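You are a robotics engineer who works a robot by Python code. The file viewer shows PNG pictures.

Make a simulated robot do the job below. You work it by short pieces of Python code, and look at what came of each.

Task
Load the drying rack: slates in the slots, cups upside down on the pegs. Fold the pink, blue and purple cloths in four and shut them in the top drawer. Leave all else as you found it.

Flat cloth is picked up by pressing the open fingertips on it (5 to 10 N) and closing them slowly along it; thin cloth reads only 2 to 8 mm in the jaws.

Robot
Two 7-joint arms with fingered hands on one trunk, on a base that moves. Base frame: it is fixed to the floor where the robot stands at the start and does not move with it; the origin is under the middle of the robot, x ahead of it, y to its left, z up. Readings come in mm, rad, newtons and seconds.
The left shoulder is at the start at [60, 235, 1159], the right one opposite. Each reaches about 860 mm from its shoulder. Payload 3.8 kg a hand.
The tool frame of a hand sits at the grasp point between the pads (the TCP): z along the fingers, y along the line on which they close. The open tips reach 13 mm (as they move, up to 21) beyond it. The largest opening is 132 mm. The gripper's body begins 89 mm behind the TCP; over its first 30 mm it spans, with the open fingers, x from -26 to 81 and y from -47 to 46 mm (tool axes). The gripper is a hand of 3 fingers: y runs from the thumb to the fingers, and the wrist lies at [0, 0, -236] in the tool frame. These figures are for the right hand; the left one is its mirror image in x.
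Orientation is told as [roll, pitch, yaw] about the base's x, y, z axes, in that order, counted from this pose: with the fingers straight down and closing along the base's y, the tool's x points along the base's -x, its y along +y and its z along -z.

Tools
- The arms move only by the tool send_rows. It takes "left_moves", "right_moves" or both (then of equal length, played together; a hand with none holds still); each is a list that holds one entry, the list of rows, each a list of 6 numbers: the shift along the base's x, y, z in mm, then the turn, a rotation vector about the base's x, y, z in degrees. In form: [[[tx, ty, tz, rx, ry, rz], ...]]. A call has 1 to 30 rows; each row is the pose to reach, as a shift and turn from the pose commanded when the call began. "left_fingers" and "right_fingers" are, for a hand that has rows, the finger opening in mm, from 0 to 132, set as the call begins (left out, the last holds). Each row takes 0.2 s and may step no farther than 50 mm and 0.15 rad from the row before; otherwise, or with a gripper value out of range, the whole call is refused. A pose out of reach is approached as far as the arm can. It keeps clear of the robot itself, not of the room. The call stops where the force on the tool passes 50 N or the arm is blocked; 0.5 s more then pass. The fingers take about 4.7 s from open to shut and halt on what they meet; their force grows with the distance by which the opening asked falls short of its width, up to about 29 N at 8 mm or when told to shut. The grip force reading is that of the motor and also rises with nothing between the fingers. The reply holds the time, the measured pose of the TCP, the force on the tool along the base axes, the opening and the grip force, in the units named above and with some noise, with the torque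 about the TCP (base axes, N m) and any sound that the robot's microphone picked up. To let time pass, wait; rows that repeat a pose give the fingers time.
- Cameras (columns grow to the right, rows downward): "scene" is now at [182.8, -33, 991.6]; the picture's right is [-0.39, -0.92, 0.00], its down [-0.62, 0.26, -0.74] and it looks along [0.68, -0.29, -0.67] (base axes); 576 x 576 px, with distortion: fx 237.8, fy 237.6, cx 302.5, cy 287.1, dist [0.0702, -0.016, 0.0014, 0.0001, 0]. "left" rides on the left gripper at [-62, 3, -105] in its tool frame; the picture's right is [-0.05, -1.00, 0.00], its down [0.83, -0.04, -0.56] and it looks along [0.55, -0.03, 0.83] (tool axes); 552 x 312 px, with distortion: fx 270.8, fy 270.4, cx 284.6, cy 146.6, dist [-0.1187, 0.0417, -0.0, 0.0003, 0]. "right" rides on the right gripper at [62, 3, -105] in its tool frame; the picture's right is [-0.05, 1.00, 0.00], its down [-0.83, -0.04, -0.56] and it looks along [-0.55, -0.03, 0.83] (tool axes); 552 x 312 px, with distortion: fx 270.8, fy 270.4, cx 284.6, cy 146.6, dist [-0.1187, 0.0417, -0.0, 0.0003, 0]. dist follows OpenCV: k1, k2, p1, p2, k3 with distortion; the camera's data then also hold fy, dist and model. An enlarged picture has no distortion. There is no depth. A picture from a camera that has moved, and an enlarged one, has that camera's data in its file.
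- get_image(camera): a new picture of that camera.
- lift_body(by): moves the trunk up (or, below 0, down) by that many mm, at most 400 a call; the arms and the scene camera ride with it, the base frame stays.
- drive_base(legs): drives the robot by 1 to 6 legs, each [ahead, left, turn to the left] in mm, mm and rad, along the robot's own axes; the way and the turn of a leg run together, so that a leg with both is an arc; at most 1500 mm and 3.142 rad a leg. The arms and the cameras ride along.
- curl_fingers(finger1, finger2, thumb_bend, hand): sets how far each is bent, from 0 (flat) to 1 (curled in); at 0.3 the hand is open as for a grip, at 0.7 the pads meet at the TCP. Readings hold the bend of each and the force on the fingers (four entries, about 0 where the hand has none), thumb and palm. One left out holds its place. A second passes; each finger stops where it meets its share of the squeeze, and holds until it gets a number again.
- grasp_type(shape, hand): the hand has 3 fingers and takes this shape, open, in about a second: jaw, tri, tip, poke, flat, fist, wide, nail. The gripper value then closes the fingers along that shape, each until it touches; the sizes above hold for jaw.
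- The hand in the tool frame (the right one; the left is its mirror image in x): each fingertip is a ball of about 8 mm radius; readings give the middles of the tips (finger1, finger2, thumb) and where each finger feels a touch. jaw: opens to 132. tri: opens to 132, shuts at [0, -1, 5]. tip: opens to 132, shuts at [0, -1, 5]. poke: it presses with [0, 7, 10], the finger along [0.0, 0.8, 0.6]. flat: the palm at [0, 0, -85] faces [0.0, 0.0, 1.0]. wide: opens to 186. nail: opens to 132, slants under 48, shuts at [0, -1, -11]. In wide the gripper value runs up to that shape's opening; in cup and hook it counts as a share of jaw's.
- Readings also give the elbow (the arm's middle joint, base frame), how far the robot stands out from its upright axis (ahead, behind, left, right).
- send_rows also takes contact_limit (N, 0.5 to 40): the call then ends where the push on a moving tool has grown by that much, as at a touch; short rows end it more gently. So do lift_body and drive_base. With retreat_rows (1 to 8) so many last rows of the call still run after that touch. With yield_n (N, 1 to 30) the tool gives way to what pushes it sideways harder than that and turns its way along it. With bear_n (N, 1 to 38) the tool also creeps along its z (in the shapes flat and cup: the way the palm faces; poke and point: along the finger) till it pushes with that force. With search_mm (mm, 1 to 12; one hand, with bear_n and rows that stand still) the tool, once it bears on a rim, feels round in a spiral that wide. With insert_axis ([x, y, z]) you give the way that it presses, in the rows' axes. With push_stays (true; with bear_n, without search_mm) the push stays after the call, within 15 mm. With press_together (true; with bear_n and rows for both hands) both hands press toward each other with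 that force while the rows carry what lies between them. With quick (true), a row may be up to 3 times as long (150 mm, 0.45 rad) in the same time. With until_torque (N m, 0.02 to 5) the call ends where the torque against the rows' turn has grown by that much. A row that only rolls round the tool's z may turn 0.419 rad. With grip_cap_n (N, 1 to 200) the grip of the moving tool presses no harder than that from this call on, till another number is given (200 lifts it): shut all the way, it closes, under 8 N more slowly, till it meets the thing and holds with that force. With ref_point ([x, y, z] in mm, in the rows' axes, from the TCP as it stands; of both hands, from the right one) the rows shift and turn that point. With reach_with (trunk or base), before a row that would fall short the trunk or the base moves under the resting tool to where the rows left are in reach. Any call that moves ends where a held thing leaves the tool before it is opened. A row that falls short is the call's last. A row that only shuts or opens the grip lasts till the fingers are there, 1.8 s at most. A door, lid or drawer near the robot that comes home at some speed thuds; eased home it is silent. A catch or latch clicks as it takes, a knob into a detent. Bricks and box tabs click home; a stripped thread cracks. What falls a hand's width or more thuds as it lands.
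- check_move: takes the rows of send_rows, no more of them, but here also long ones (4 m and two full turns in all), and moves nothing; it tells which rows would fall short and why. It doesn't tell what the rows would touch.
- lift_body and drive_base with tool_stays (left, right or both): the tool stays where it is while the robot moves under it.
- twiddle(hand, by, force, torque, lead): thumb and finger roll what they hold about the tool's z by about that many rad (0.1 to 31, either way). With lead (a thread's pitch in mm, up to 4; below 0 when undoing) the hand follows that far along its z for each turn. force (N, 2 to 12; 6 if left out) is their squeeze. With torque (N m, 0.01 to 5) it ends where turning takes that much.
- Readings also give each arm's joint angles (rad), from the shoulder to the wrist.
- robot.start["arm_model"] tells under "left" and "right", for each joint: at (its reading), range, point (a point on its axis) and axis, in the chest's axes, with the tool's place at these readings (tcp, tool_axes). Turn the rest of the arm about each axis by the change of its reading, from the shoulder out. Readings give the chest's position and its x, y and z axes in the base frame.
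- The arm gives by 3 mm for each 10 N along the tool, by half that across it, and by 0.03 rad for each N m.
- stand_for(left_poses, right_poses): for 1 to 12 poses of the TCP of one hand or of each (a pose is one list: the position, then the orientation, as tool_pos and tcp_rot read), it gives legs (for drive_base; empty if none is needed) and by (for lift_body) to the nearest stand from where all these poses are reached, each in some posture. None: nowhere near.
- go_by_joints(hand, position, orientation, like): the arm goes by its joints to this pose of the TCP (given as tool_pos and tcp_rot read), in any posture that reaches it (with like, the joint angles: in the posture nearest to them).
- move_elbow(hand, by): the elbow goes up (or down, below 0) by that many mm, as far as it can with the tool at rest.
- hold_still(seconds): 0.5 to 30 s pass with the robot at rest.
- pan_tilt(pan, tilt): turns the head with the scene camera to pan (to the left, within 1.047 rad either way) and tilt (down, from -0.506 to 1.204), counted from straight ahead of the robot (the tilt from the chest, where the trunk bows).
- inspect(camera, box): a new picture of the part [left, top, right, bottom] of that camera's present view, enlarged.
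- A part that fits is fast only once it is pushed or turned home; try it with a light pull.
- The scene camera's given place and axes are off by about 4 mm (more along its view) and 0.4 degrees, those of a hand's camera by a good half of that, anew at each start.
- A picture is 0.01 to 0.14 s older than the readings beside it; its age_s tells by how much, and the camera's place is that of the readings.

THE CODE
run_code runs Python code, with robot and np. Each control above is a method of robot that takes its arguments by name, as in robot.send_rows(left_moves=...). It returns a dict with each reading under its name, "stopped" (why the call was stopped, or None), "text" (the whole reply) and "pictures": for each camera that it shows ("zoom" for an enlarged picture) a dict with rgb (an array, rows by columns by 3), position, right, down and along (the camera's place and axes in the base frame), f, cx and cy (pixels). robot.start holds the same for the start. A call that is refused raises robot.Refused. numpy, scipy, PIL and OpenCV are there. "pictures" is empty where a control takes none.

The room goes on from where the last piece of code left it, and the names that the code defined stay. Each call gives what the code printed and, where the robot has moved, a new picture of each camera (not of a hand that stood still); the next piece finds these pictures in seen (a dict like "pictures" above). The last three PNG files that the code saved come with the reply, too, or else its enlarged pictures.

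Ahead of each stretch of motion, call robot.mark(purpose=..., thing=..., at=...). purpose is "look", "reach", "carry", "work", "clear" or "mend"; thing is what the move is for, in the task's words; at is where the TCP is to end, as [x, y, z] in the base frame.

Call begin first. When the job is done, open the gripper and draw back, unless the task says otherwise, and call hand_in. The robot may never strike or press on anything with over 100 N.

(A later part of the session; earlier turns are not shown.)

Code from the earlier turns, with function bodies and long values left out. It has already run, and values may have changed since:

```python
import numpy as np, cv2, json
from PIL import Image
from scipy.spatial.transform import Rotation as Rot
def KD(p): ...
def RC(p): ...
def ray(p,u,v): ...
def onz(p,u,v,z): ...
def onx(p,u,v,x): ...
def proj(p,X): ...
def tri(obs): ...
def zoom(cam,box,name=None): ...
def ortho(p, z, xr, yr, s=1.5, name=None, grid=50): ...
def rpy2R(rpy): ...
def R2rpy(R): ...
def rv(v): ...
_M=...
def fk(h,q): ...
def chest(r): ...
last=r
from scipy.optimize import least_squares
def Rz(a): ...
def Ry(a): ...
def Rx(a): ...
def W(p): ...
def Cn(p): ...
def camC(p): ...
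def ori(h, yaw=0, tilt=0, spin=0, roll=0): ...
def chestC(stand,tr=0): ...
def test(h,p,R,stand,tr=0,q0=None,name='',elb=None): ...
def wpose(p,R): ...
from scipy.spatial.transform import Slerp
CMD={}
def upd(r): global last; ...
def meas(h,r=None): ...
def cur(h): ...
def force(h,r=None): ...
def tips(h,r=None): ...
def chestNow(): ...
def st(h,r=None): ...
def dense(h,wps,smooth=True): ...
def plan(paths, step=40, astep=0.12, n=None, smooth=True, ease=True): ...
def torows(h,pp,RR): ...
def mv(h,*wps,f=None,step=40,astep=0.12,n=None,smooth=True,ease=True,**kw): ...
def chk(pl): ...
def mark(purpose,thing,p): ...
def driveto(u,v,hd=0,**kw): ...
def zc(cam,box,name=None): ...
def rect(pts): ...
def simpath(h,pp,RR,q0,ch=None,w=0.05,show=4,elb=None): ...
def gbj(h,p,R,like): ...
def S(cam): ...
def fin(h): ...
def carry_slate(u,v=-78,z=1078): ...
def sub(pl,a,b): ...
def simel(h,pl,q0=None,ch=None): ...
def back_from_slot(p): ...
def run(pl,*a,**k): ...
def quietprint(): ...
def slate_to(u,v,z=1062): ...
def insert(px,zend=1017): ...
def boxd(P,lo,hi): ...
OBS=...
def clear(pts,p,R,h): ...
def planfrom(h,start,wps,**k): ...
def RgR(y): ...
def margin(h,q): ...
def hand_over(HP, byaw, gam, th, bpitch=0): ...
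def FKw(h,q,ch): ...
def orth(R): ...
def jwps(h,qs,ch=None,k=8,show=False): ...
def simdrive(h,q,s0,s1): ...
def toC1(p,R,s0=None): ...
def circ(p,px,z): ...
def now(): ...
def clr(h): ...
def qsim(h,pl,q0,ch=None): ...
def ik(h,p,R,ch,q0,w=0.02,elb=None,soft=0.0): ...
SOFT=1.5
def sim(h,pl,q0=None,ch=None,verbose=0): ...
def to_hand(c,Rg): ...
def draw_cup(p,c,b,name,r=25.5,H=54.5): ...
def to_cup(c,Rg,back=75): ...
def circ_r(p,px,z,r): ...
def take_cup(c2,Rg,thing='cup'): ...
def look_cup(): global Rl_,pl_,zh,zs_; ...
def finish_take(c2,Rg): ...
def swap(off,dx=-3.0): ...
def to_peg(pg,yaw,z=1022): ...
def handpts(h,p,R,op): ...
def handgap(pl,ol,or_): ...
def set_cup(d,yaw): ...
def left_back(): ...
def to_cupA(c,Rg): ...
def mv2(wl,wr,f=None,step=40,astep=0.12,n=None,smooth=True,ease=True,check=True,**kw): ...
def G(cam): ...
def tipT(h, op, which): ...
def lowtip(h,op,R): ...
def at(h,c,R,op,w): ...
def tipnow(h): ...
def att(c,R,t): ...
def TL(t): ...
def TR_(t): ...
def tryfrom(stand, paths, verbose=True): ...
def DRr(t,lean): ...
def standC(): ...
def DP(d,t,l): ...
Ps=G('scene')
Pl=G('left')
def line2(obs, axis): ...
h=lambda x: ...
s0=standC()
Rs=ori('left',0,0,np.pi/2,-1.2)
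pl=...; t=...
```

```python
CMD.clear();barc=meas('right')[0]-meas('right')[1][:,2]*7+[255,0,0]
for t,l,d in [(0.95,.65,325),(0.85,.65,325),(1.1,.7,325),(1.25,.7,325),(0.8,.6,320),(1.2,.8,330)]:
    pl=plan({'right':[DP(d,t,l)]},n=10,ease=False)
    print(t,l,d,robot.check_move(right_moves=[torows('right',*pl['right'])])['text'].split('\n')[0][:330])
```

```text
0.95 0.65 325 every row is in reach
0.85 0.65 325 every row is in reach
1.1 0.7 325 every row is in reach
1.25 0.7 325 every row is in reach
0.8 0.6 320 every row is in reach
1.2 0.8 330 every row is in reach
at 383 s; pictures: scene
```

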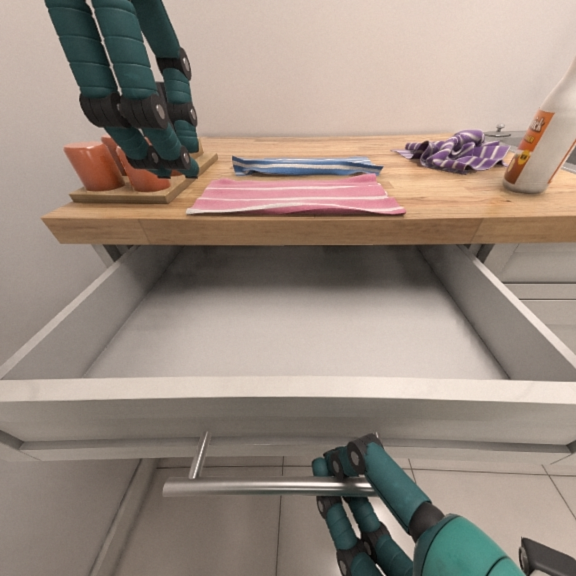

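```python
end=DP(320,.95,.62);Re=end[1]
out=[end,(end[0]-Re[:,2]*34,Re),(end[0]-Re[:,2]*45+[10,-25,70],DRr(.75,.55)),(np.array([-230,-455,950.]),DRr(.4,.3)),(np.array([-110,-440,1010.]),DRr(.1,.05))]
pl=plan({'right':out});chk(pl);sim('right',pl,verbose=2)
mark('work','top drawer',end[0])
mv('right',end,step=12,contact_limit=14);fin('right')
```

```text
right hand would fall short: row 4, 5, 6, 7, 8, 9, 10, 11, 12, 13 (row 4: joint 3, 4 at its end (1 is at the shoulder); short by 11.0 mm and 0.035 rad; another posture of the arm reaches the last pose; with reach_with the robot looks for a place from which the rows are in reach)
right fingertips at the last pose, as now bent (base frame): [[292.0, -287.0, 1010.0], [293.0, -262.0, 1009.0], [293.0, -275.0, 1013.0]]
   0 [ 1.1   0.51 -2.27  2.32 -0.61 -1.64 -0.83] [-223. -678. 1022.] 184 counter e0
   2 [ 0.95  0.57 -2.37  2.4  -0.88 -1.66 -0.94] [-260. -711.  992.] 208 counter e0
   4 [ 1.17  0.42 -2.55  2.49 -0.72 -1.87 -0.65] [-211. -651. 1029.] 177 counter e67
   6 [ 2.5  -0.38 -2.55  2.49  0.04 -1.15  0.84] [-314. -321. 1304.] 306 counter e121
   8 [ 2.48  0.68 -2.55  2.49  0.42 -0.37 -0.32] [-253. -613. 1438.] 247 counter e58
   10 [ 2.52  0.86 -2.4   2.38  1.55 -0.46 -1.39] [-276. -661. 1449.] 203 counter e0
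   12 [ 2.36  0.86 -2.17  2.04  2.05 -0.82 -1.89] [-248. -668. 1417.] 181 counter e0
right rows 13 err 121.0 clear 175 counter @5 min margin 0.02 J2 maxstep 1.68 end [ 2.36  0.86 -2.17  2.04  2.05 -0.82 -1.89] [-248. -668. 1417.]
right p [-306.3 -374.7  787.5] z [ 0.66  0.58 -0.48] y [-0.58 -0.   -0.81] F [ 2.6  0.7 -7.2] M [ 0.07 -0.08  0.03] open 0.0 grip 29.0 elbow [-269. -721.  988.] q [ 0.91  0.61 -2.23  2.33 -0.82 -1.52 -0.98] stop None
   right joints allow a turn about the tool's z of: [6.283, -2.443]
[0.0, 14.3, 0.0, 0.1, 0.0, 0.0] [[12.3, 0.2, 2.7], [-12.4, 2.8, 4.1], [-0.8, 0.0, -0.4]] [None, [-9.6, 5.0, -2.4], None]
at 386 s; pictures: scene, right
```

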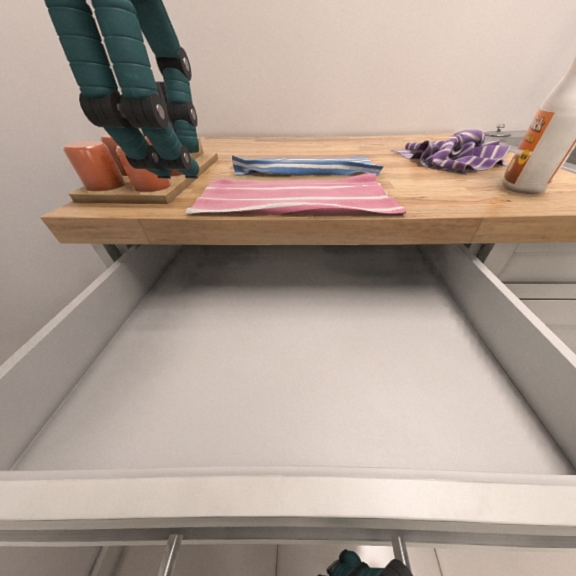

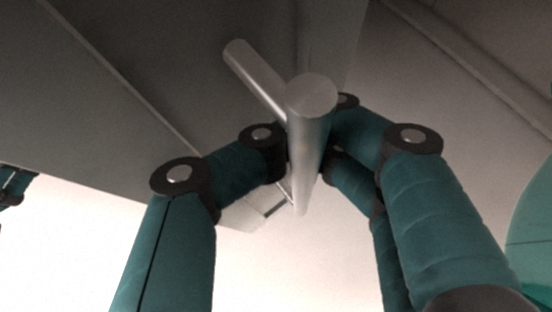

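```python
DO=320
OBS['dfront']=([-287,-642,735],[-248,-34,863]);OBS['dbar']=([-318,-438,790],[-306,-236,803])
OBS['dright']=([-260,-618,750],[30,-599,851]);OBS['dleft']=([-260,-78,750],[30,-58,851]);OBS['dfloor']=([-260,-618,750],[30,-58,772])
def hclear(h,pl,op,skip=()):
    out=[]
    for p,R in zip(*pl[h]):
        P,r=handpts(h,p,R,op);d={n:(boxd(P,lo,hi)-r).min() for n,(lo,hi) in OBS.items() if n not in skip};k=min(d,key=d.get);out.append('%.0f%s'%(d[k],k[:3]))
    print(h,' '.join(out))
CMD.clear();pe,Re=meas('right')
RN=ori('right',0,0,-np.pi)
for mid in [[((-338,-420,880),DRr(1.4,.62)),((-315,-430,945),DRr(1.55,.55)),((-200,-430,950),DRr(1.25,.4)),((-90,-420,975),DRr(.6,.2)),((-55,-400,1000),DRr(.15,.05))],
            [((-338,-440,880),DRr(1.35,.62)),((-310,-470,940),DRr(1.45,.55)),((-190,-460,950),DRr(1.15,.4)),((-90,-430,975),DRr(.55,.2)),((-55,-400,1000),DRr(.15,.05))]]:
    out=[(pe-Re[:,2]*36,Re)]+[(np.array(p,float),R) for p,R in mid]
    pl=plan({'right':out});chk(pl);sim('right',pl,verbose=2);hclear('right',pl,24)
```

```text
right hand would fall short: row 7, 8, 9, 10, 11, 12, 13, 14, 15, 16, 17, 18, 19, 20, 21, 22 (row 7: the arm would meet the robot's body; short by 14.0 mm and 0.035 rad; another posture of the arm reaches the last pose; with reach_with the robot looks for a place from which the rows are in reach)
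right fingertips at the last pose, as now bent (base frame): [[351.0, -255.0, 1002.0], [352.0, -231.0, 1001.0], [352.0, -243.0, 1004.0]]
   0 [ 0.89  0.63 -2.27  2.37 -0.88 -1.56 -1.  ] [-276. -730.  986.] 35 dbar e0
   2 [ 0.8   0.68 -2.32  2.41 -1.12 -1.64 -1.15] [-302. -752.  977.] 67 dbar e0
   4 [ 0.72  0.73 -2.32  2.4  -1.37 -1.66 -1.31] [-326. -769.  971.] 80 dfront e0
   6 [ 0.89  0.57 -2.5   2.49 -1.48 -1.99 -1.48] [-277. -719.  978.] 67 dfront e5
   8 [ 1.01  0.61 -2.36  2.49 -1.23 -1.99 -1.33] [-248. -717. 1009.] 75 dfront e31
   10 [ 1.45  0.54 -2.36  2.49 -0.57 -1.99 -0.81] [-173. -655. 1124.] 72 dfront e48
   12 [ 2.16  0.2  -2.55  2.49  0.12 -1.58  0.01] [-192. -486. 1316.] 98 dfront e46
   14 [ 2.42  0.43 -2.55  2.49  0.17 -1.01 -0.04] [-231. -538. 1411.] 133 dfront e13
   16 [ 2.49  0.59 -2.49  2.36  0.48 -0.6  -0.34] [-252. -581. 1440.] 156 counter e0
   18 [ 2.59  0.52 -2.55  2.13  1.38 -0.24 -1.13] [-272. -554. 1457.] 148 counter e0
   20 [ 2.33  0.71 -2.19  1.88  2.01 -0.72 -1.87] [-229. -622. 1408.] 148 counter e0
right rows 22 err 49.3 clear 35 dbar @0 min margin 0.02 J6 maxstep 0.71 end [ 2.3   0.7  -2.15  1.81  2.09 -0.81 -1.94] [-223. -622. 1400.]
right -3dba 6dba 6dba 15dba 32dba 33dfr 46dfr 47dfr 38dfr 37dfr 44dfr 56dfr 72dfr 89dfr 106cou 95cou 87cou 81cou 78cou 76cou 77cou 78cou
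right hand would fall short: row 7, 8, 9, 10, 11, 12, 13, 14, 15, 16, 17, 18, 19, 20, 21 (row 7: joint 3, 4 at its end (1 is at the shoulder); short by 39.0 mm and 0.052 rad; another posture of the arm reaches the last pose; with reach_with the robot looks for a place from which the rows are in reach)
right fingertips at the last pose, as now bent (base frame): [[351.0, -255.0, 1002.0], [352.0, -231.0, 1001.0], [352.0, -243.0, 1004.0]]
   0 [ 0.89  0.63 -2.27  2.37 -0.87 -1.56 -1.  ] [-276. -729.  986.] 35 dbar e0
   2 [ 0.8   0.72 -2.33  2.43 -1.14 -1.62 -1.14] [-305. -762.  982.] 71 dbar e0
   4 [ 0.71  0.83 -2.34  2.45 -1.43 -1.61 -1.29] [-334. -795.  989.] 82 dfront e0
   6 [ 0.9   0.77 -2.55  2.49 -1.54 -1.89 -1.31] [-287. -773. 1010.] 95 dfront e22
   8 [ 1.19  0.68 -2.55  2.49 -1.13 -1.99 -1.01] [-219. -726. 1065.] 72 dfront e51
   10 [ 1.67  0.54 -2.55  2.49 -0.45 -1.86 -0.49] [-161. -639. 1190.] 82 dfront e64
   12 [ 2.18  0.54 -2.55  2.49  0.   -1.23 -0.19] [-192. -591. 1354.] 112 dfront e47
   14 [ 2.43  0.61 -2.55  2.49  0.22 -0.83 -0.2 ] [-239. -595. 1425.] 148 dfront e1
   16 [ 2.55  0.59 -2.55  2.28  0.66 -0.38 -0.49] [-264. -578. 1452.] 151 counter e0
   18 [ 2.41  0.71 -2.3   2.03  1.79 -0.54 -1.65] [-242. -620. 1425.] 147 counter e0
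   20 [ 2.3   0.71 -2.14  1.81  2.08 -0.82 -1.94] [-222. -623. 1399.] 149 counter e0
right rows 21 err 63.5 clear 35 dbar @0 min margin 0.02 J3 maxstep 0.66 end [ 2.3   0.71 -2.14  1.81  2.08 -0.82 -1.94] [-222. -623. 1399.]
right -3dba 6dba 8dba 21dba 35dfr 34dfr 46dfr 41dfr 37dfr 43dfr 52dfr 67dfr 84dfr 102dfr 99cou 89cou 82cou 78cou 76cou 77cou 78cou
at 386 s; pictures: scene
```

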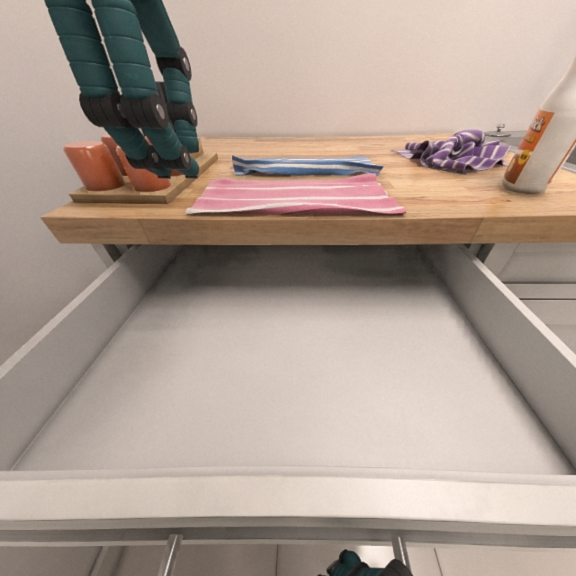

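```python
def bodyboxes(s):
    u,v=s[0],s[1]
    return {'trunk':([u-150,v-100,500],[u+55,v+100,900]),'chest':([u-150,v-115,900],[u+105,v+115,1250]),'head':([u+60,v-85,985],[u+220,v+85,1170])}
def armspheres(h,q,ch,op):
    p,R,pts=FKw(h,q,ch);P,r=handpts(h,p,R,op);t=np.linspace(0,1,5)[:,None]
    F=pts[3]+(pts[5]-pts[3])*t;U=pts[1]+(pts[3]-pts[1])*t[2:]
    return np.vstack([P,F,U]),np.r_[r,np.linspace(58,48,5),[60]*3],p,R
def jopt(h,qa,qb,K=7,op=24,marg=22,stand=None,init=None,extra=None,wp=0.004):
    s=standC() if stand is None else stand;ch=chestNow() if stand is None else chestC(stand);B=dict(OBS);B.update(bodyboxes(s));rg=_M[h]['rng']
    LO=np.array([b[0] for b in B.values()],float);HI=np.array([b[1] for b in B.values()],float)
    x0=np.linspace(qa,qb,K+2)[1:-1] if init is None else np.array(init)
    def pen(q):
        P,r,p,R=armspheres(h,q,ch,op);d=np.maximum(LO[:,None]-P[None],P[None]-HI[:,None]);D=np.linalg.norm(np.maximum(d,0),axis=2)+np.minimum(d.max(2),0)-r
        o=np.maximum(0,marg-D.min(0))/25
        if extra is not None: o=np.r_[o,np.maximum(0,marg-(np.linalg.norm(P[:,None]-extra[0][None],axis=2)-r[:,None]-extra[1][None]).min(1))/25]
        return np.r_[o,3*np.maximum(0,0.22-np.minimum(q-rg[:,0],rg[:,1]-q))],p
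    cache={}
    def pc(q):
        k=q.tobytes()
        if k not in cache: cache[k]=pen(q)
        return cache[k]
    def f(x):
        Q=np.vstack([qa,x.reshape(K,7),qb]);o=[pc(q) for q in Q];m=[pc((a+b)/2)[0] for a,b in zip(Q[1:-2],Q[2:-1])]
        return np.concatenate([np.diff(Q,axis=0).ravel(),wp*np.diff([a[1] for a in o],axis=0).ravel()]+[a[0] for a in o[1:-1]]+m)
    o=least_squares(f,x0.ravel(),max_nfev=30);print('cost',o.cost)
    return np.vstack([qa,o.x.reshape(K,7),qb])
print(_M['right']['rng'].T)
q0=np.array(last['right_joint angles'])
qa=ik('right',pe-Re[:,2]*38,Re,chestNow(),q0)[0]
qb,e,pts=ik('right',np.array([-55,-340,1000.]),RN,chestNow(),[2.2,.8,-2.05,1.9,1.9,-.9,-.4]);print(qa,qb,e,pts[3])
Q=jopt('right',qa,qb)
for q in Q:
    p,R,pts=FKw('right',q,chestNow());print(q,p.round(0),R[:,2],pts[3].round(0),pts[5].round(0))
```

```text
[[-1.15 -0.4  -2.57  0.03 -2.86 -2.01 -3.  ]
 [ 2.97  2.57  2.57  2.51  2.86  2.01  3.  ]]
[ 0.87  0.65 -2.3   2.42 -0.92 -1.59 -1.02] [ 2.14  0.54 -1.91  1.51  2.16 -1.12 -0.42] 0.00018953311181794648 [-190.08 -581.28 1350.25]
cost 16.242418463729532
[ 0.87  0.65 -2.3   2.42 -0.92 -1.59 -1.02] [-332. -397.  806.] [ 0.66  0.58 -0.48] [-281. -738.  986.] [-488. -533.  918.]
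[ 0.42  0.67 -2.13  2.05 -0.89 -1.74 -0.93] [-381. -505.  677.] [ 0.78  0.11 -0.62] [-410. -766.  924.] [-565. -531.  823.]
[ 0.74  1.08 -1.92  2.31 -0.34 -1.34 -1.  ] [-257. -587.  705.] [ 0.6   0.03 -0.8 ] [-340. -843. 1049.] [-398. -594.  895.]
[ 1.56  1.03 -1.89  2.23  0.49 -1.09 -1.16] [ -52. -509.  865.] [ 0.61  0.07 -0.79] [-218. -774. 1217.] [-195. -526. 1052.]
[ 1.66  0.81 -1.97  2.15  0.61 -1.2  -1.11] [ -53. -477.  852.] [ 0.59 -0.03 -0.8 ] [-181. -708. 1222.] [-193. -469. 1042.]
[ 1.78  0.69 -1.93  2.03  0.98 -1.18 -0.96] [ -56. -445.  868.] [ 0.47 -0.11 -0.88] [-169. -660. 1252.] [-165. -418. 1076.]
[ 1.92  0.62 -1.89  1.87  1.38 -1.15 -0.78] [ -56. -413.  904.] [ 0.31 -0.15 -0.94] [-170. -624. 1289.] [-130. -377. 1126.]
[ 2.04  0.57 -1.89  1.69  1.77 -1.13 -0.6 ] [ -54. -379.  951.] [ 0.16 -0.12 -0.98] [-179. -599. 1323.] [ -91. -350. 1182.]
[ 2.14  0.54 -1.91  1.51  2.16 -1.12 -0.42] [ -55. -340. 1000.] [-0.  0. -1.] [-190. -581. 1350.] [ -55. -340. 1236.]
at 386 s; pictures: none, as the robot has not moved
```

```python
def Rzy(z,y):
    z=np.array(z,float);z/=np.linalg.norm(z);y=np.array(y,float);y-=z*(z@y);y/=np.linalg.norm(y);return np.c_[np.cross(y,z),y,z]
G0=[((-338,-400,850),(0.6,0.75,-0.2),(-.4,0,-.9)),((-325,-405,915),(0.45,0.9,0.05),(-.3,0,-.9)),((-270,-415,945),(0.35,0.93,0.05),(-.4,0,-.9)),((-205,-420,945),(0.3,0.93,-0.15),(-.6,0,-.7)),((-150,-415,950),(0.27,0.86,-0.4),(-.8,0,-.5)),((-110,-400,955),(0.22,0.7,-0.68),(-.9,0.1,-.3)),((-80,-380,975),(0.15,0.4,-0.9),(-.8,0.5,0)),((-62,-355,990),(0.05,0.15,-1),(-.4,0.9,0))]
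init=[];q=qa
for p,z,y in G0:
    q,e,pts=ik('right',np.array(p,float),Rzy(z,y),chestNow(),q,w=0.05,soft=SOFT);init.append(q);print(q,'%.1f'%e,pts[3].round(0),pts[5].round(0))
Q=jopt('right',qa,qb,K=8,init=init,wp=0.008)
for q in Q:
    p,R,pts=FKw('right',q,chestNow());print(q,p.round(0),R[:,2],pts[3].round(0),pts[5].round(0))
```

```text
[ 0.9   0.78 -2.41  2.36 -1.37 -1.42 -0.97] 0.0 [-284. -773. 1014.] [-483. -581.  898.]
[ 1.05  0.95 -2.43  2.35 -1.74 -1.25 -0.72] 0.0 [-272. -803. 1074.] [-431. -616.  903.]
[ 1.27  1.12 -2.38  2.35 -1.8  -1.08 -0.3 ] 0.0 [-266. -824. 1148.] [-353. -636.  933.]
[ 1.51  1.22 -2.34  2.32 -1.72 -0.79  0.22] 0.0 [-266. -828. 1215.] [-277. -642.  981.]
[ 1.75  1.24 -2.29  2.29 -1.52 -0.43  0.6 ] 0.0 [-261. -814. 1270.] [-215. -621. 1046.]
[ 2.07  1.05 -2.35  2.2  -1.12 -0.12  0.83] 0.0 [-236. -748. 1341.] [-162. -565. 1116.]
[ 2.34  0.76 -2.37  2.   -0.74  0.25  1.41] 0.0 [-232. -641. 1408.] [-116. -475. 1188.]
[ 2.41  0.5  -2.37  1.7  -0.47  0.64  1.94] 0.0 [-233. -554. 1416.] [ -74. -390. 1223.]
cost 3.0126745021150754
[ 0.87  0.65 -2.3   2.42 -0.92 -1.59 -1.02] [-332. -397.  806.] [ 0.66  0.58 -0.48] [-281. -738.  986.] [-488. -533.  918.]
[ 0.76  0.87 -2.37  2.31 -1.54 -1.53 -0.9 ] [-333. -445.  854.] [ 0.74  0.66 -0.12] [-326. -803. 1005.] [-508. -601.  881.]
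[ 0.8   0.94 -2.36  2.33 -1.75 -1.56 -0.81] [-317. -455.  911.] [0.74 0.67 0.1 ] [-323. -817. 1026.] [-491. -613.  887.]
[ 1.    0.93 -2.31  2.34 -1.68 -1.57 -0.72] [-258. -437.  955.] [0.7  0.67 0.24] [-278. -801. 1060.] [-424. -595.  900.]
[ 1.23  0.9  -2.24  2.32 -1.34 -1.45 -0.67] [-180. -401.  954.] [0.7  0.7  0.13] [-232. -774. 1108.] [-345. -567.  924.]
[ 1.45  0.87 -2.16  2.32 -0.83 -1.27 -0.62] [-112. -375.  938.] [ 0.74  0.66 -0.15] [-201. -745. 1164.] [-286. -530.  974.]
[ 1.71  0.84 -2.04  2.32 -0.12 -1.07 -0.57] [ -69. -362.  938.] [ 0.71  0.51 -0.48] [-184. -712. 1238.] [-237. -483. 1052.]
[ 1.92  0.72 -1.9   2.2   0.67 -1.06 -0.52] [ -57. -353.  953.] [ 0.64  0.24 -0.73] [-178. -653. 1297.] [-207. -409. 1126.]
[ 2.07  0.6  -1.84  1.9   1.43 -1.08 -0.47] [ -53. -348.  974.] [ 0.4  -0.01 -0.92] [-185. -603. 1337.] [-148. -344. 1191.]
[ 2.14  0.54 -1.91  1.51  2.16 -1.12 -0.42] [ -55. -340. 1000.] [-0.  0. -1.] [-190. -581. 1350.] [ -55. -340. 1236.]
at 386 s; pictures: none, as the robot has not moved
```

```python
qb,e,pts=ik('right',np.array([-54,-335,985.]),RN,chestNow(),qb);Q[-1]=qb
WR=[(pe-Re[:,2]*19,Re),(pe-Re[:,2]*38,Re)]+jwps('right',Q,k=2)
pl0,RL0=meas('left');RF=ori('left',0,0,0);n=len(WR)
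sl=Slerp([0,1],Rot.from_matrix([RL0,RF]))
ts=np.clip((np.arange(1,n+1)-2)/(n-6),0,1);ts=ts*ts*(3-2*ts)
WL=[(pl0+(np.array([54,-225,1010.])-pl0)*t,sl(t).as_matrix()) for t in ts]
CMD.clear();pl=plan({'left':WL,'right':WR});print(len(pl['left'][0]))
sim('right',pl,verbose=3);sim('left',pl);hclear('right',pl,24);print(handgap(pl,26,24))
print([round(np.degrees(Rot.from_matrix(R@Re.T).magnitude())) for R in pl['right'][1]])
chk(pl)
```

```text
39
   0 [ 0.9   0.63 -2.27  2.37 -0.87 -1.56 -1.  ] [-273. -728.  987.] 32 dbar e0
   3 [ 0.77  0.82 -2.34  2.33 -1.36 -1.52 -0.95] [-320. -790.  996.] 66 dfront e0
   6 [ 0.73  0.98 -2.3   2.33 -1.74 -1.48 -0.82] [-341. -828. 1024.] 53 dfront e0
   9 [ 0.88  1.   -2.22  2.36 -1.72 -1.46 -0.72] [-308. -823. 1052.] 22 dfront e0
   12 [ 1.07  0.98 -2.11  2.33 -1.45 -1.35 -0.7 ] [-266. -804. 1085.] 26 dfront e0
   15 [ 1.27  0.94 -2.02  2.33 -0.95 -1.19 -0.72] [-228. -777. 1128.] 49 dfront e0
   18 [ 1.49  0.9  -1.96  2.33 -0.37 -1.08 -0.72] [-200. -747. 1183.] 94 dfront e0
   21 [ 1.68  0.84 -1.88  2.3   0.17 -1.08 -0.68] [-184. -713. 1233.] 109 counter e0
   24 [ 1.79  0.75 -1.78  2.21  0.65 -1.14 -0.64] [-175. -675. 1263.] 116 counter e0
   27 [ 1.85  0.69 -1.68  2.07  1.02 -1.22 -0.59] [-171. -648. 1278.] 123 counter e0
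   30 [ 1.86  0.63 -1.6   1.91  1.3  -1.3  -0.52] [-169. -630. 1280.] 130 counter e0
   33 [ 1.84  0.6  -1.54  1.75  1.51 -1.37 -0.43] [-166. -620. 1273.] 131 counter e0
   36 [ 1.81  0.57 -1.49  1.59  1.69 -1.41 -0.33] [-163. -614. 1263.] 130 counter e0
right rows 39 err 0.0 clear 22 dfront @9 min margin 0.11 J4 maxstep 0.20 end [ 1.8   0.56 -1.46  1.5   1.76 -1.43 -0.27] [-162. -612. 1258.]
left rows 39 err 0.0 clear 111 cups @23 min margin 0.51 J4 maxstep 0.16 end [ 1.89  0.71 -1.73  1.17 -1.15  1.38 -0.82] [-179.  -43. 1292.]
right -3dba 5dba 1dba 0dba 18dba 25dfr 22dfr 26dfr 21dfr 20dfr 25dfr 25dfr 27dfr 30dfr 37dfr 48dfr 63dfr 76cou 64cou 56cou 51cou 47cou 47cou 47cou 47cou 48cou 50cou 52cou 55cou 58cou 60cou 62cou 64cou 66cou 67cou 67cou 67cou 66cou 66cou
[291, 302, 305, 308, 311, 308, 306, 304, 294, 280, 266, 251, 235, 217, 200, 183, 169, 159, 151, 146, 140, 135, 132, 131, 130, 128, 127, 126, 125, 116, 108, 100, 95, 90, 83, 77, 70, 64, 60]
[0, 3, 9, 15, 21, 27, 32, 35, 38, 41, 42, 41, 38, 34, 30, 23, 18, 12, 8, 9, 13, 19, 25, 31, 37, 43, 50, 56, 62, 68, 74, 80, 86, 93, 99, 105, 111, 117, 120]
every row is in reach
left fingertips at the last pose, as now bent (base frame): [[506.0, -67.0, 1012.0], [482.0, -64.0, 1012.0], [488.0, -108.0, 1013.0]]
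right fingertips at the last pose, as now bent (base frame): [[352.0, -177.0, 987.0], [376.0, -178.0, 986.0], [364.0, -178.0, 990.0]]
at 386 s; pictures: scene
```

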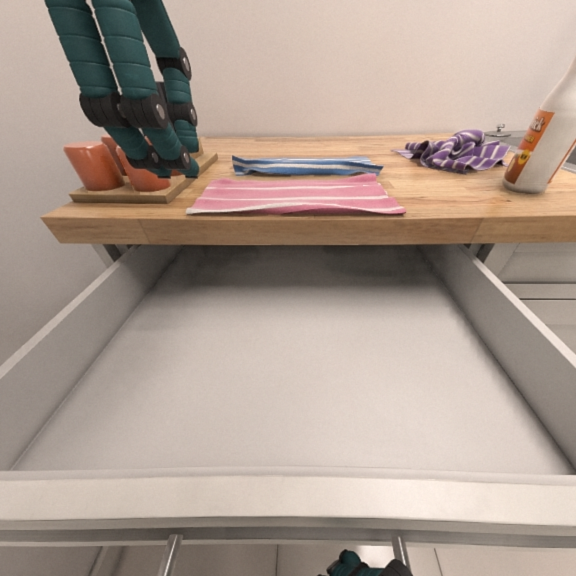

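```python
J=jwps('right',Q,k=2)
off=[14,13,9,4]+[0]*20;zo=[-4,-4,0,4,6,6,4]+[0]*20
WR=[(pe-Re[:,2]*22,Re),(pe-Re[:,2]*42+[-6,0,-3],Re)]+[(p+[-o,0,z_],R) for (p,R),o,z_ in zip(J,off,zo)]
mark('clear','top drawer',WR[1][0])
mv('right',(None,None),n=1,hold=4,f=24,grip_cap_n=20)
CMD.clear();pl=plan({'left':WL,'right':WR},step=45,astep=0.135);hclear('right',pl,24);print(len(pl['left'][0]))
t=chk(pl);assert 'every row' in t
run(sub(pl,0,12),quiet=True)
mark('reach','pink cloth',WR[-1][0])
run(sub(pl,12,99),{'left':44,'right':44})
```

```text
right p [-308.  -375.3  786.3] z [ 0.66  0.58 -0.48] y [-0.58 -0.   -0.81] F [-3.7 -2.3 -1.3] M [ 0.14 -0.01  0.08] open 21.1 grip 0.1 elbow [-270. -722.  987.] q [ 0.91  0.61 -2.23  2.33 -0.83 -1.52 -0.98] stop None
   right joints allow a turn about the tool's z of: [6.283, -2.443]
right -2dba 12dba 13dba 13dba 29dba 30dfr 30dfr 26dfr 25dfr 30dfr 29dfr 28dfr 32dfr 42dfr 57dfr 73dfr 66cou 57cou 50cou 47cou 47cou 47cou 48cou 49cou 52cou 55cou 58cou 60cou 62cou 65cou 67cou 67cou 67cou 66cou 66cou
35
every row is in reach
left fingertips at the last pose, as now bent (base frame): [[507.0, -68.0, 998.0], [483.0, -64.0, 998.0], [489.0, -108.0, 998.0]]
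right fingertips at the last pose, as now bent (base frame): [[357.0, -157.0, 986.0], [380.0, -161.0, 986.0], [362.0, -199.0, 986.0]]
   left joints allow a turn about the tool's z of: [3.142, -3.316] | right joints allow a turn about the tool's z of: [3.665, -2.269]
left p [  54.1 -225.2 1007.3] z [ 0.01  0.03 -1.  ] y [0.   1.   0.03] F [-0.1  0.1  0. ] M [-0.01 -0.02  0.  ] open 43.6 grip 0.1 elbow [-179.  -47. 1294.] q [ 1.9   0.7  -1.75  1.18 -1.16  1.37 -0.8 ] stop None
right p [ -56.4 -335.   989.7] z [ 0.02  0.01 -1.  ] y [0.01 1.   0.01] F [ 0.1 -0.3  0. ] M [0.04 0.04 0.  ] open 43.6 grip 0.0 elbow [-159. -620. 1224.] q [ 1.68  0.55 -1.28  1.54  1.62 -1.56 -0.22] stop None
   left joints allow a turn about the tool's z of: [2.269, -4.189] | right joints allow a turn about the tool's z of: [3.142, -2.618]
at 398 s; pictures: scene, right, left
```

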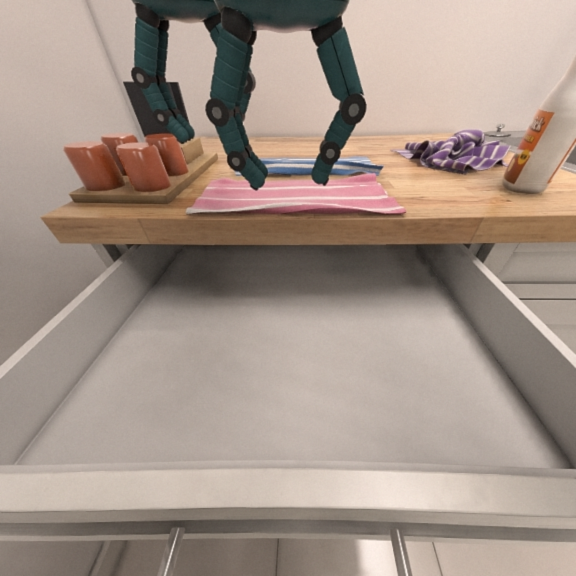

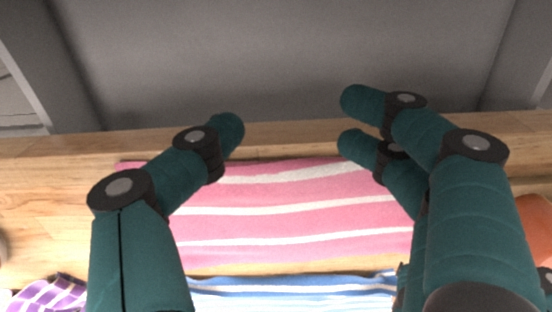

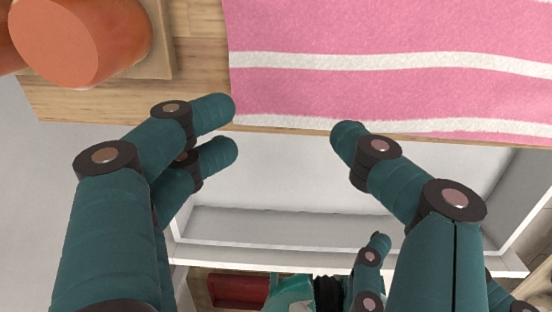

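```python
Ps=G('scene');Zl=zc('left',[150,180,420,312],'a.png');Pr=G('right')
Image.fromarray(Ps['rgb'][400:576]).resize((1152,352),Image.BICUBIC).save('b.png')
print(Zl['position'])
for y in (468,472,509): print(y,onz(Ps,288,y,863).round(0),onz(Ps,288,y,850).round(0))
```

```text
[ 114.51 -225.16 1112.9 ]
468 [-264. -338.  863.] [-261. -338.  850.]
472 [-266. -338.  863.] [-263. -338.  850.]
509 [-283. -339.  863.] [-281. -339.  850.]
at 398 s; pictures: a.png, b.png
```

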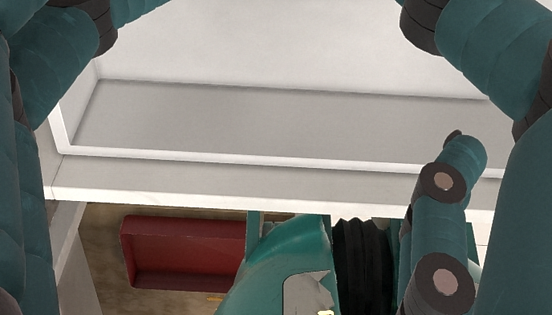

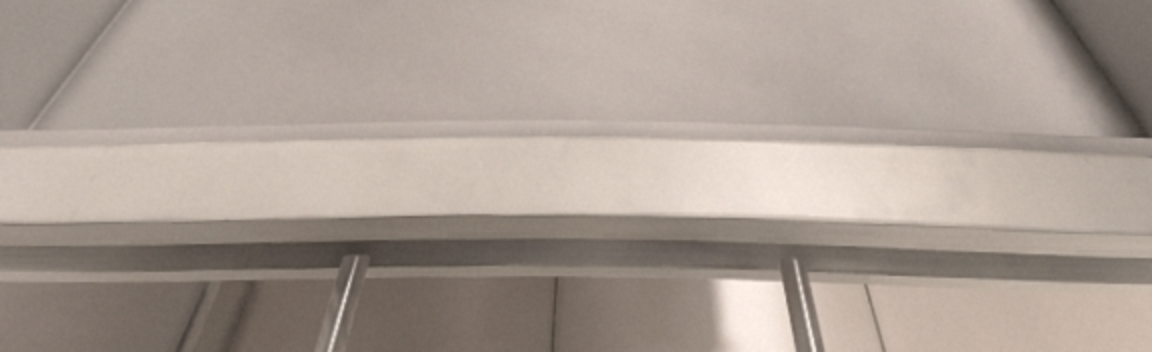

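```python
print('panel top outer',line2([(Ps,288,507),(Zl,250,210)],1))
print('panel top inner',line2([(Ps,288,468),(Zl,250,198)],1))
s,_=line2([(Ps,288,460.5),(Zl,250,154)],1);print('sub front top inner',s)
for x,y in ((100,79),(480,98)): print('floor junction',onx(Zl,x,y,s[0]).round(1))
print('left wall inner top',onz(Zl,72,146,s[1]).round(1))
st('right');print(standC())
```

```text
panel top outer (array([-282.5,  868.1]), array([ 0., -0.]))
panel top inner (array([-265.3,  868.6]), array([0., 0.]))
sub front top inner [-253.2  836.8]
floor junction [-253.2  -68.9  762.2]
floor junction [-253.2 -432.3  760.1]
left wall inner top [-255.1  -68.3  836.8]
right p [ -56.4 -335.   989.7] z [ 0.02  0.01 -1.  ] y [0.01 1.   0.01] F [ 0.1 -0.3  0. ] M [0.04 0.04 0.  ] open 43.6 grip 0.0 elbow [-159. -620. 1224.] q [ 1.68  0.55 -1.28  1.54  1.62 -1.56 -0.22] stop None
[-506.18 -348.6     0.01]
at 398 s; pictures: none, as the robot has not moved
```

```python
OBS['dfront']=([-284,-642,735],[-264,-34,868]);OBS['dsub']=([-264,-618,750],[-253,-58,842]);OBS['dbar']=([-316,-438,790],[-304,-236,803])
OBS['dright']=([-260,-618,750],[30,-604,845]);OBS['dleft']=([-260,-72,750],[30,-58,845]);OBS['dfloor']=([-260,-618,750],[30,-58,762])
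def pair(c,psi,rl,rr,d=108):
    c=np.array(c,float);a=Rz(psi)@np.array([d/2,0,0])
    return (c+a,Rz(psi)@Rx(rl)@RF),(c-a,Rz(psi)@Rx(rr)@RN)
def sim2(WL,WR,startL,startR,ql,qr,stand=None,op=0,step=30,verbose=3,skip=('dfloor','counter')):
    s=standC() if stand is None else stand;ch=chestNow() if stand is None else chestC(stand)
    old=dict(CMD);CMD['left']=startL;CMD['right']=startR;pl=plan({'left':WL,'right':WR},step=step);CMD.clear();CMD.update(old)
    B=bodyboxes(s);q={'left':np.array(ql),'right':np.array(qr)};rows=[]
    for i in range(len(pl['left'][0])):
        Sp={};er=0;mb=(1e9,'');mo=(1e9,'');mar=(9,'')
        for h in q:
            q[h],e,pts=ik(h,pl[h][0][i],pl[h][1][i],ch,q[h],w=0.05,soft=SOFT);er=max(er,e);P,r,_,_=armspheres(h,q[h],ch,op);Sp[h]=(P,r,pts)
            for n,(lo,hi) in B.items(): mb=min(mb,((boxd(P[:-3],lo,hi)-r[:-3]).min(),h[0]+n))
            for n,(lo,hi) in OBS.items():
                if n not in skip: mo=min(mo,((boxd(P,lo,hi)-r).min(),h[0]+n))
            rg=_M[h]['rng'];m=np.minimum(q[h]-rg[:,0],rg[:,1]-q[h]);mar=min(mar,(m.min(),h[0]+'J%d'%(m.argmin()+1)))
        g=(np.linalg.norm(Sp['left'][0][:,None]-Sp['right'][0][None],axis=2)-Sp['left'][1][:,None]-Sp['right'][1][None]).min()
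        rows.append((er,g,mb,mo,mar))
        if verbose and (i%verbose==0 or i==len(pl['left'][0])-1): print(i,pl['left'][0][i].round(0),'e%.0f gap %.0f body %.0f %s obs %.0f %s mar %.2f %s'%(er,g,*mb,*mo,*mar),'el',Sp['left'][2][3].round(0),Sp['right'][2][3].round(0))
    print('ALL e%.0f gap %.0f body %.0f %s obs %.0f %s mar %.2f %s'%(max(r[0] for r in rows),min(r[1] for r in rows),*min(r[2] for r in rows),*min(r[3] for r in rows),*min(r[4] for r in rows)),q['left'],q['right'])
    return q['left'],q['right'],pl
SD=np.array([-418,-349,0.01]);dd=np.array([88,0,0])
sL=(meas('left')[0]+dd,meas('left')[1]);sR=(meas('right')[0]+dd,meas('right')[1])
a,b=pair((86,-335,929),0,0,0);a2,b2=pair((86,-335,929),0,0,.4)
ql1,qr1,_=sim2([sL,sL,(a[0]+[0,20,50],a[1]),a],[b,b2,b2,b2],sL,sR,last['left_joint angles'],last['right_joint angles'],SD)
def sweep(vc): return [pair((80,-335,1005),0,0,.4),pair((50,-335,1075),.25,.05,.42),pair((-70,(vc-335)/2,1060),1.0,.25,.45),pair((-190,vc,975),np.pi/2,.45,.48),pair((-232,vc,915),np.pi/2,.5,.5),pair((-190,vc,868),np.pi/2,.42,.42),pair((-135,vc,812),np.pi/2,.32,.32),pair((-95,vc,783),np.pi/2,.25,.25)]
for vc in (-338,-168,-508):
    P_=sweep(vc);print('vc',vc);sim2([x[0] for x in P_],[x[1] for x in P_],a2,b2,ql1,qr1,SD)
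```

```text
0 [ 142. -225. 1007.] e0 gap 62 body 134 rhead obs 70 lcups mar 0.47 rJ6 el [ -92.  -47. 1292.] [ -69. -620. 1212.]
3 [ 142. -225. 1007.] e0 gap 82 body 140 rhead obs 33 rcab mar 0.63 rJ6 el [ -92.  -47. 1292.] [ -74. -650. 1178.]
6 [ 142. -235. 1005.] e0 gap 95 body 142 rhead obs 31 rcab mar 0.63 lJ6 el [ -90.  -54. 1290.] [ -91. -699. 1151.]
9 [ 140. -321.  972.] e0 gap 39 body 142 rhead obs 31 rcab mar 0.66 lJ6 el [ -77. -123. 1262.] [ -91. -699. 1151.]
11 [ 140. -335.  929.] e0 gap 22 body 130 lhead obs 31 rcab mar 0.71 lJ6 el [ -75. -139. 1235.] [ -91. -699. 1151.]
ALL e0 gap 22 body 130 lhead obs 31 rcab mar 0.47 rJ6 [ 1.83  0.37 -1.75  0.93 -1.16  1.3  -0.74] [ 1.4   0.73 -1.19  1.69  1.57 -1.19 -0.35]
vc -338
0 [ 140. -335.  943.] e0 gap 22 body 133 lhead obs 45 rcab mar 0.69 lJ6 el [ -75. -137. 1243.] [ -90. -700. 1158.]
3 [ 130. -334. 1025.] e0 gap 20 body 135 rhead obs 106 rbottletop mar 0.57 lJ6 el [ -85. -130. 1291.] [ -89. -701. 1200.]
6 [  91. -318. 1075.] e0 gap 20 body 117 rhead obs 112 rbottletop mar 0.50 lJ6 el [-100. -110. 1335.] [ -93. -711. 1217.]
9 [  33. -303. 1070.] e0 gap 18 body 100 rhead obs 113 rbottletop mar 0.45 rJ6 el [-111.  -89. 1357.] [ -95. -717. 1206.]
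12 [ -33. -292. 1061.] e0 gap 16 body 76 rhead obs 116 rbottletop mar 0.37 rJ6 el [-124.  -72. 1377.] [ -94. -715. 1195.]
15 [-104. -287. 1036.] e0 gap 13 body 36 rhead obs 121 rbottletop mar 0.33 rJ6 el [-131.  -56. 1383.] [ -92. -707. 1176.]
18 [-176. -284.  988.] e0 gap 13 body -4 rhead obs 120 rbottletop mar 0.31 rJ6 el [-127.  -49. 1374.] [ -90. -692. 1144.]
21 [-230. -284.  925.] e0 gap 12 body -23 lhead obs 51 ldfront mar 0.31 lJ4 el [-106.  -71. 1342.] [ -99. -689. 1100.]
24 [-186. -284.  863.] e0 gap 12 body 13 rhead obs 51 ldsub mar 0.41 lJ3 el [ -90.  -90. 1307.] [-106. -691. 1082.]
27 [-128. -284.  806.] e0 gap 12 body 76 rhead obs 78 lcab mar 0.34 lJ3 el [ -79. -105. 1270.] [-109. -684. 1069.]
29 [ -95. -284.  783.] e0 gap 12 body 96 rhead obs 46 lcab mar 0.32 lJ3 el [ -76. -111. 1253.] [-109. -677. 1065.]
ALL e0 gap 12 body -23 lhead obs 34 ldfront mar 0.31 lJ4 [ 1.89  0.45 -2.24  1.76 -1.03  0.67  1.18] [ 1.18  0.58 -1.33  1.74  1.4  -1.47 -1.76]
vc -168
0 [ 140. -335.  943.] e0 gap 22 body 133 lhead obs 45 rcab mar 0.69 lJ6 el [ -75. -137. 1243.] [ -90. -700. 1158.]
3 [ 130. -334. 1024.] e0 gap 20 body 135 rhead obs 106 rbottletop mar 0.57 lJ6 el [ -84. -131. 1291.] [ -89. -702. 1199.]
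6 [  91. -315. 1075.] e0 gap 19 body 117 rhead obs 113 rbottletop mar 0.50 lJ6 el [-100. -107. 1336.] [ -91. -707. 1217.]
9 [  33. -268. 1070.] e0 gap 15 body 99 rhead obs 114 rbottletop mar 0.47 rJ6 el [-117.  -59. 1360.] [ -82. -683. 1208.]
12 [ -32. -213. 1062.] e0 gap 15 body 76 rhead obs 109 rbottletop mar 0.41 rJ6 el [-145.   -6. 1379.] [ -72. -643. 1200.]
15 [ -95. -164. 1041.] e0 gap 15 body 41 rhead obs 79 lwall mar 0.38 rJ6 el [-173.   45. 1379.] [ -67. -594. 1188.]
18 [-159. -122. 1001.] e0 gap 13 body 17 rhead obs 32 lwall mar 0.30 lJ4 el [-202.   92. 1362.] [ -72. -539. 1167.]
21 [-216. -114.  948.] e0 gap 12 body 10 rhead obs 19 lwall mar 0.16 lJ4 el [-200.  105. 1340.] [ -81. -519. 1133.]
24 [-206. -114.  883.] e0 gap 12 body 12 rhead obs 36 lwall mar 0.23 lJ4 el [-165.   88. 1308.] [ -87. -520. 1105.]
27 [-148. -114.  824.] e0 gap 12 body 56 rhead obs 17 ldleft mar 0.31 lJ3 el [-137.   67. 1275.] [ -92. -517. 1093.]
30 [ -95. -114.  783.] e0 gap 12 body 60 rhead obs 15 ldleft mar 0.32 lJ3 el [-120.   51. 1247.] [ -98. -506. 1084.]
ALL e0 gap 12 body -3 rhead obs 15 ldleft mar 0.14 lJ4 [ 1.74  0.95 -2.24  1.92 -1.32  0.78  1.  ] [ 1.41  0.09 -1.44  1.23  1.54 -1.39 -1.74]
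vc -508
0 [ 140. -335.  943.] e0 gap 22 body 133 lhead obs 46 rcab mar 0.69 lJ6 el [ -75. -137. 1243.] [ -90. -700. 1158.]
3 [ 129. -333. 1027.] e0 gap 20 body 134 rhead obs 106 rbottletop mar 0.57 lJ6 el [ -85. -129. 1293.] [ -89. -701. 1201.]
6 [  88. -323. 1075.] e0 gap 19 body 116 rhead obs 112 rbottletop mar 0.50 lJ6 el [-100. -115. 1336.] [ -94. -714. 1216.]
9 [  28. -345. 1070.] e0 gap 15 body 108 rhead obs 116 rbottletop mar 0.42 rJ6 el [-108. -126. 1353.] [-111. -749. 1205.]
12 [ -39. -375. 1060.] e0 gap 15 body 79 rhead obs 121 rbottletop mar 0.31 rJ6 el [-116. -147. 1366.] [-134. -783. 1195.]
15 [-106. -415. 1035.] e0 gap 15 body 60 lhead obs 129 rbottletop mar 0.27 rJ6 el [-119. -171. 1363.] [-164. -817. 1192.]
18 [-172. -451.  991.] e0 gap 13 body 3 lhead obs 134 rdfront mar 0.28 rJ4 el [-117. -197. 1348.] [-190. -840. 1184.]
21 [-229. -454.  928.] e0 gap 12 body -15 lhead obs 55 ldfront mar 0.13 rJ4 el [-110. -216. 1318.] [-204. -847. 1151.]
24 [-188. -454.  865.] e0 gap 12 body 15 lhead obs 26 rdright mar 0.27 rJ4 el [-103. -230. 1279.] [-200. -838. 1119.]
27 [-129. -454.  807.] e0 gap 12 body 54 lhead obs 17 rdright mar 0.45 lJ2 el [-100. -242. 1238.] [-191. -822. 1093.]
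29 [ -95. -454.  783.] e0 gap 12 body 52 lhead obs 15 rdright mar 0.42 lJ2 el [-101. -246. 1217.] [-185. -812. 1083.]
ALL e0 gap 12 body -16 lhead obs 15 rdright mar 0.13 rJ4 [ 1.91  0.01 -2.13  1.29 -0.75  0.84  1.16] [ 0.96  1.02 -1.18  1.94  1.39 -1.48 -2.05]
at 398 s; pictures: none, as the robot has not moved
```

```python
mark('reach','pink cloth',(32,-335,990))
driveto(-418,-349,0.01)
st('left');st('right')
Ps=G('scene');Pl=G('left');Pr=G('right')
Zs=zc('scene',[130,140,470,330],'a.png')
ortho(Pl,918,(-20,230),(-520,-150),2.5,'b.png',grid=20);ortho(Pr,918,(-20,230),(-520,-150),2.5,'c.png',grid=20);
```

```text
stand [-418.76 -349.04    0.01] None [640.0, 280.0, 380.0, 330.0]
left p [ 141.2 -223.9 1008. ] z [ 0.01  0.03 -1.  ] y [-0.    1.    0.03] F [-0.1 -0.   0. ] M [ 0.01 -0.03  0.01] open 43.6 grip 0.1 elbow [ -91.  -46. 1294.] q [ 1.91  0.7  -1.75  1.18 -1.16  1.37 -0.8 ] stop None
right p [  31.6 -333.8  989.9] z [ 0.02  0.01 -1.  ] y [0.01 1.   0.01] F [ 0.1 -0.5 -0.3] M [0.07 0.02 0.  ] open 43.6 grip 0.1 elbow [ -70. -619. 1224.] q [ 1.68  0.55 -1.28  1.54  1.62 -1.56 -0.23] stop None
at 399 s; pictures: scene, right, left, a.png, b.png, c.png
```

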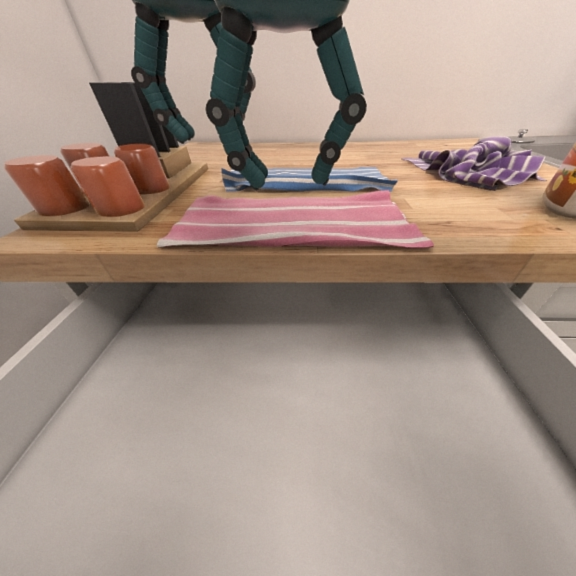

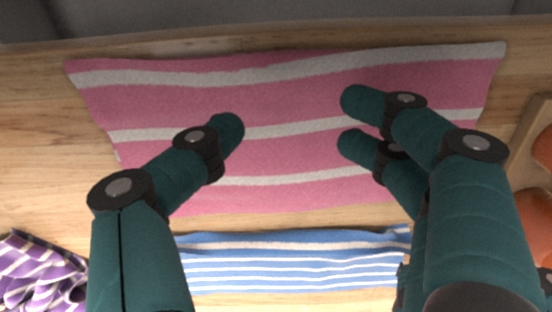

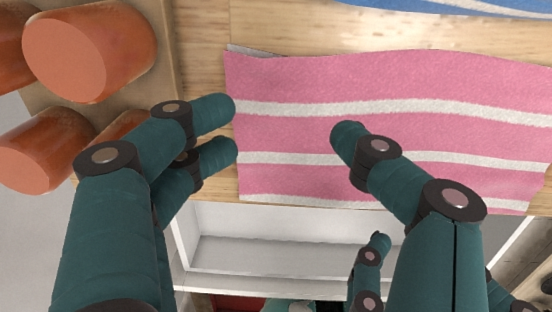

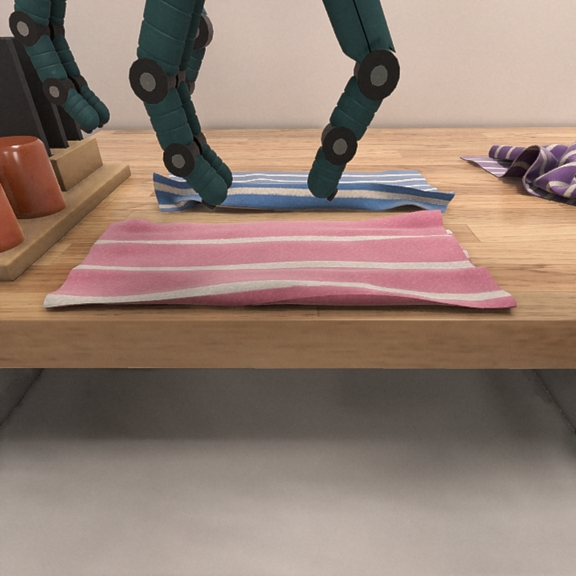

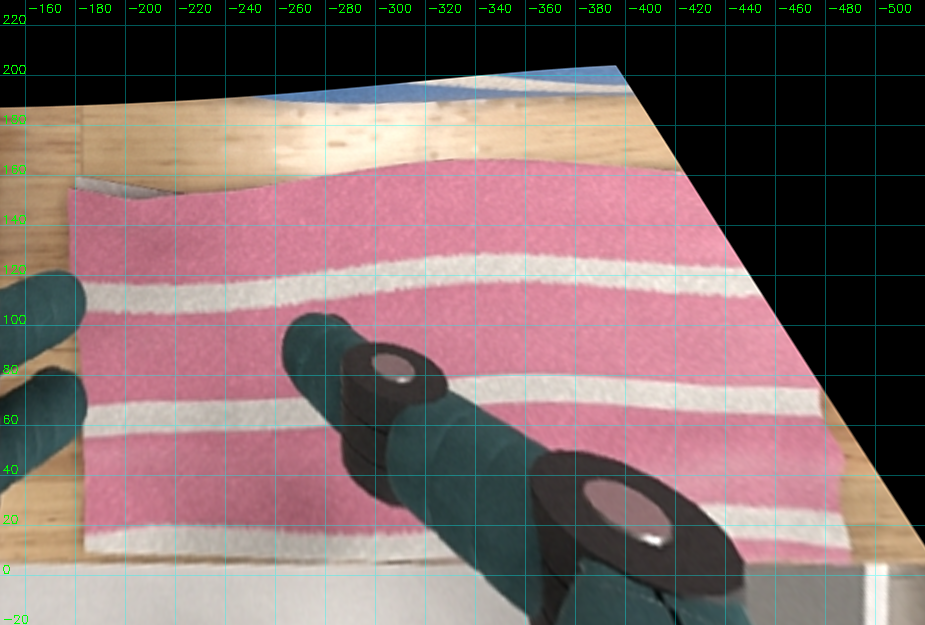

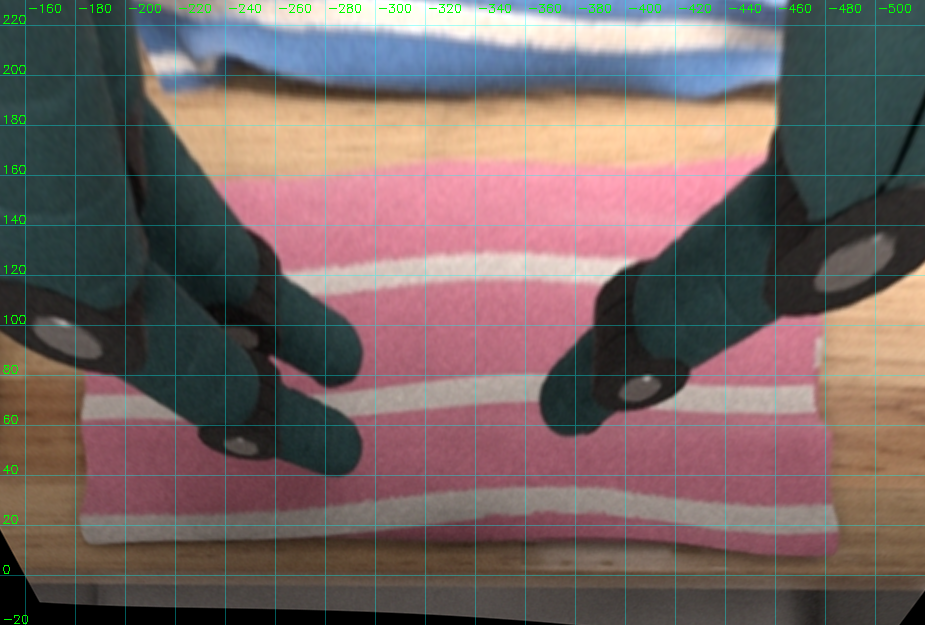

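```python
CMD.clear()
mark('reach','pink cloth',(33,-334,930))
mv('right',(np.array([33,-334,936.]),RN),n=4,quiet=True)
mv('right',(None,None),n=1,hold=6,bear_n=7)
mark('work','pink cloth',(33,-334,930))
mv('right',(None,None),n=1,hold=9,f=0,bear_n=7,grip_cap_n=20)
Pl=G('left');Pr=G('right')
Zs=zc('scene',[130,140,470,330],'a.png')
ortho(Pl,918,(-20,230),(-520,-150),2.5,'b.png',grid=20)
Image.fromarray(Pr['rgb']).resize((1104,624),Image.BICUBIC).save('c.png')
```

```text
right joints allow a turn about the tool's z of: [3.142, -2.618]
right p [  34.8 -333.8  927.5] z [ 0.01  0.   -1.  ] y [-0.  1.  0.] F [ 0.3 -0.5  4.5] M [0.17 0.04 0.  ] open 43.9 grip 0.1 elbow [ -69. -615. 1188.] q [ 1.59  0.51 -1.34  1.5   1.53 -1.48 -0.25] stop None
   right joints allow a turn about the tool's z of: [3.316, -2.618]
right p [  34.9 -333.7  927.2] z [ 0.01  0.   -1.  ] y [-0.  1.  0.] F [ 0.3 -1.3  6.9] M [0.06 0.07 0.  ] open 0.0 grip 19.8 elbow [ -69. -614. 1188.] q [ 1.59  0.5  -1.34  1.5   1.53 -1.49 -0.25] stop None
   right joints allow a turn about the tool's z of: [3.316, -2.618]
at 407 s; pictures: scene, right, a.png, b.png, c.png
```

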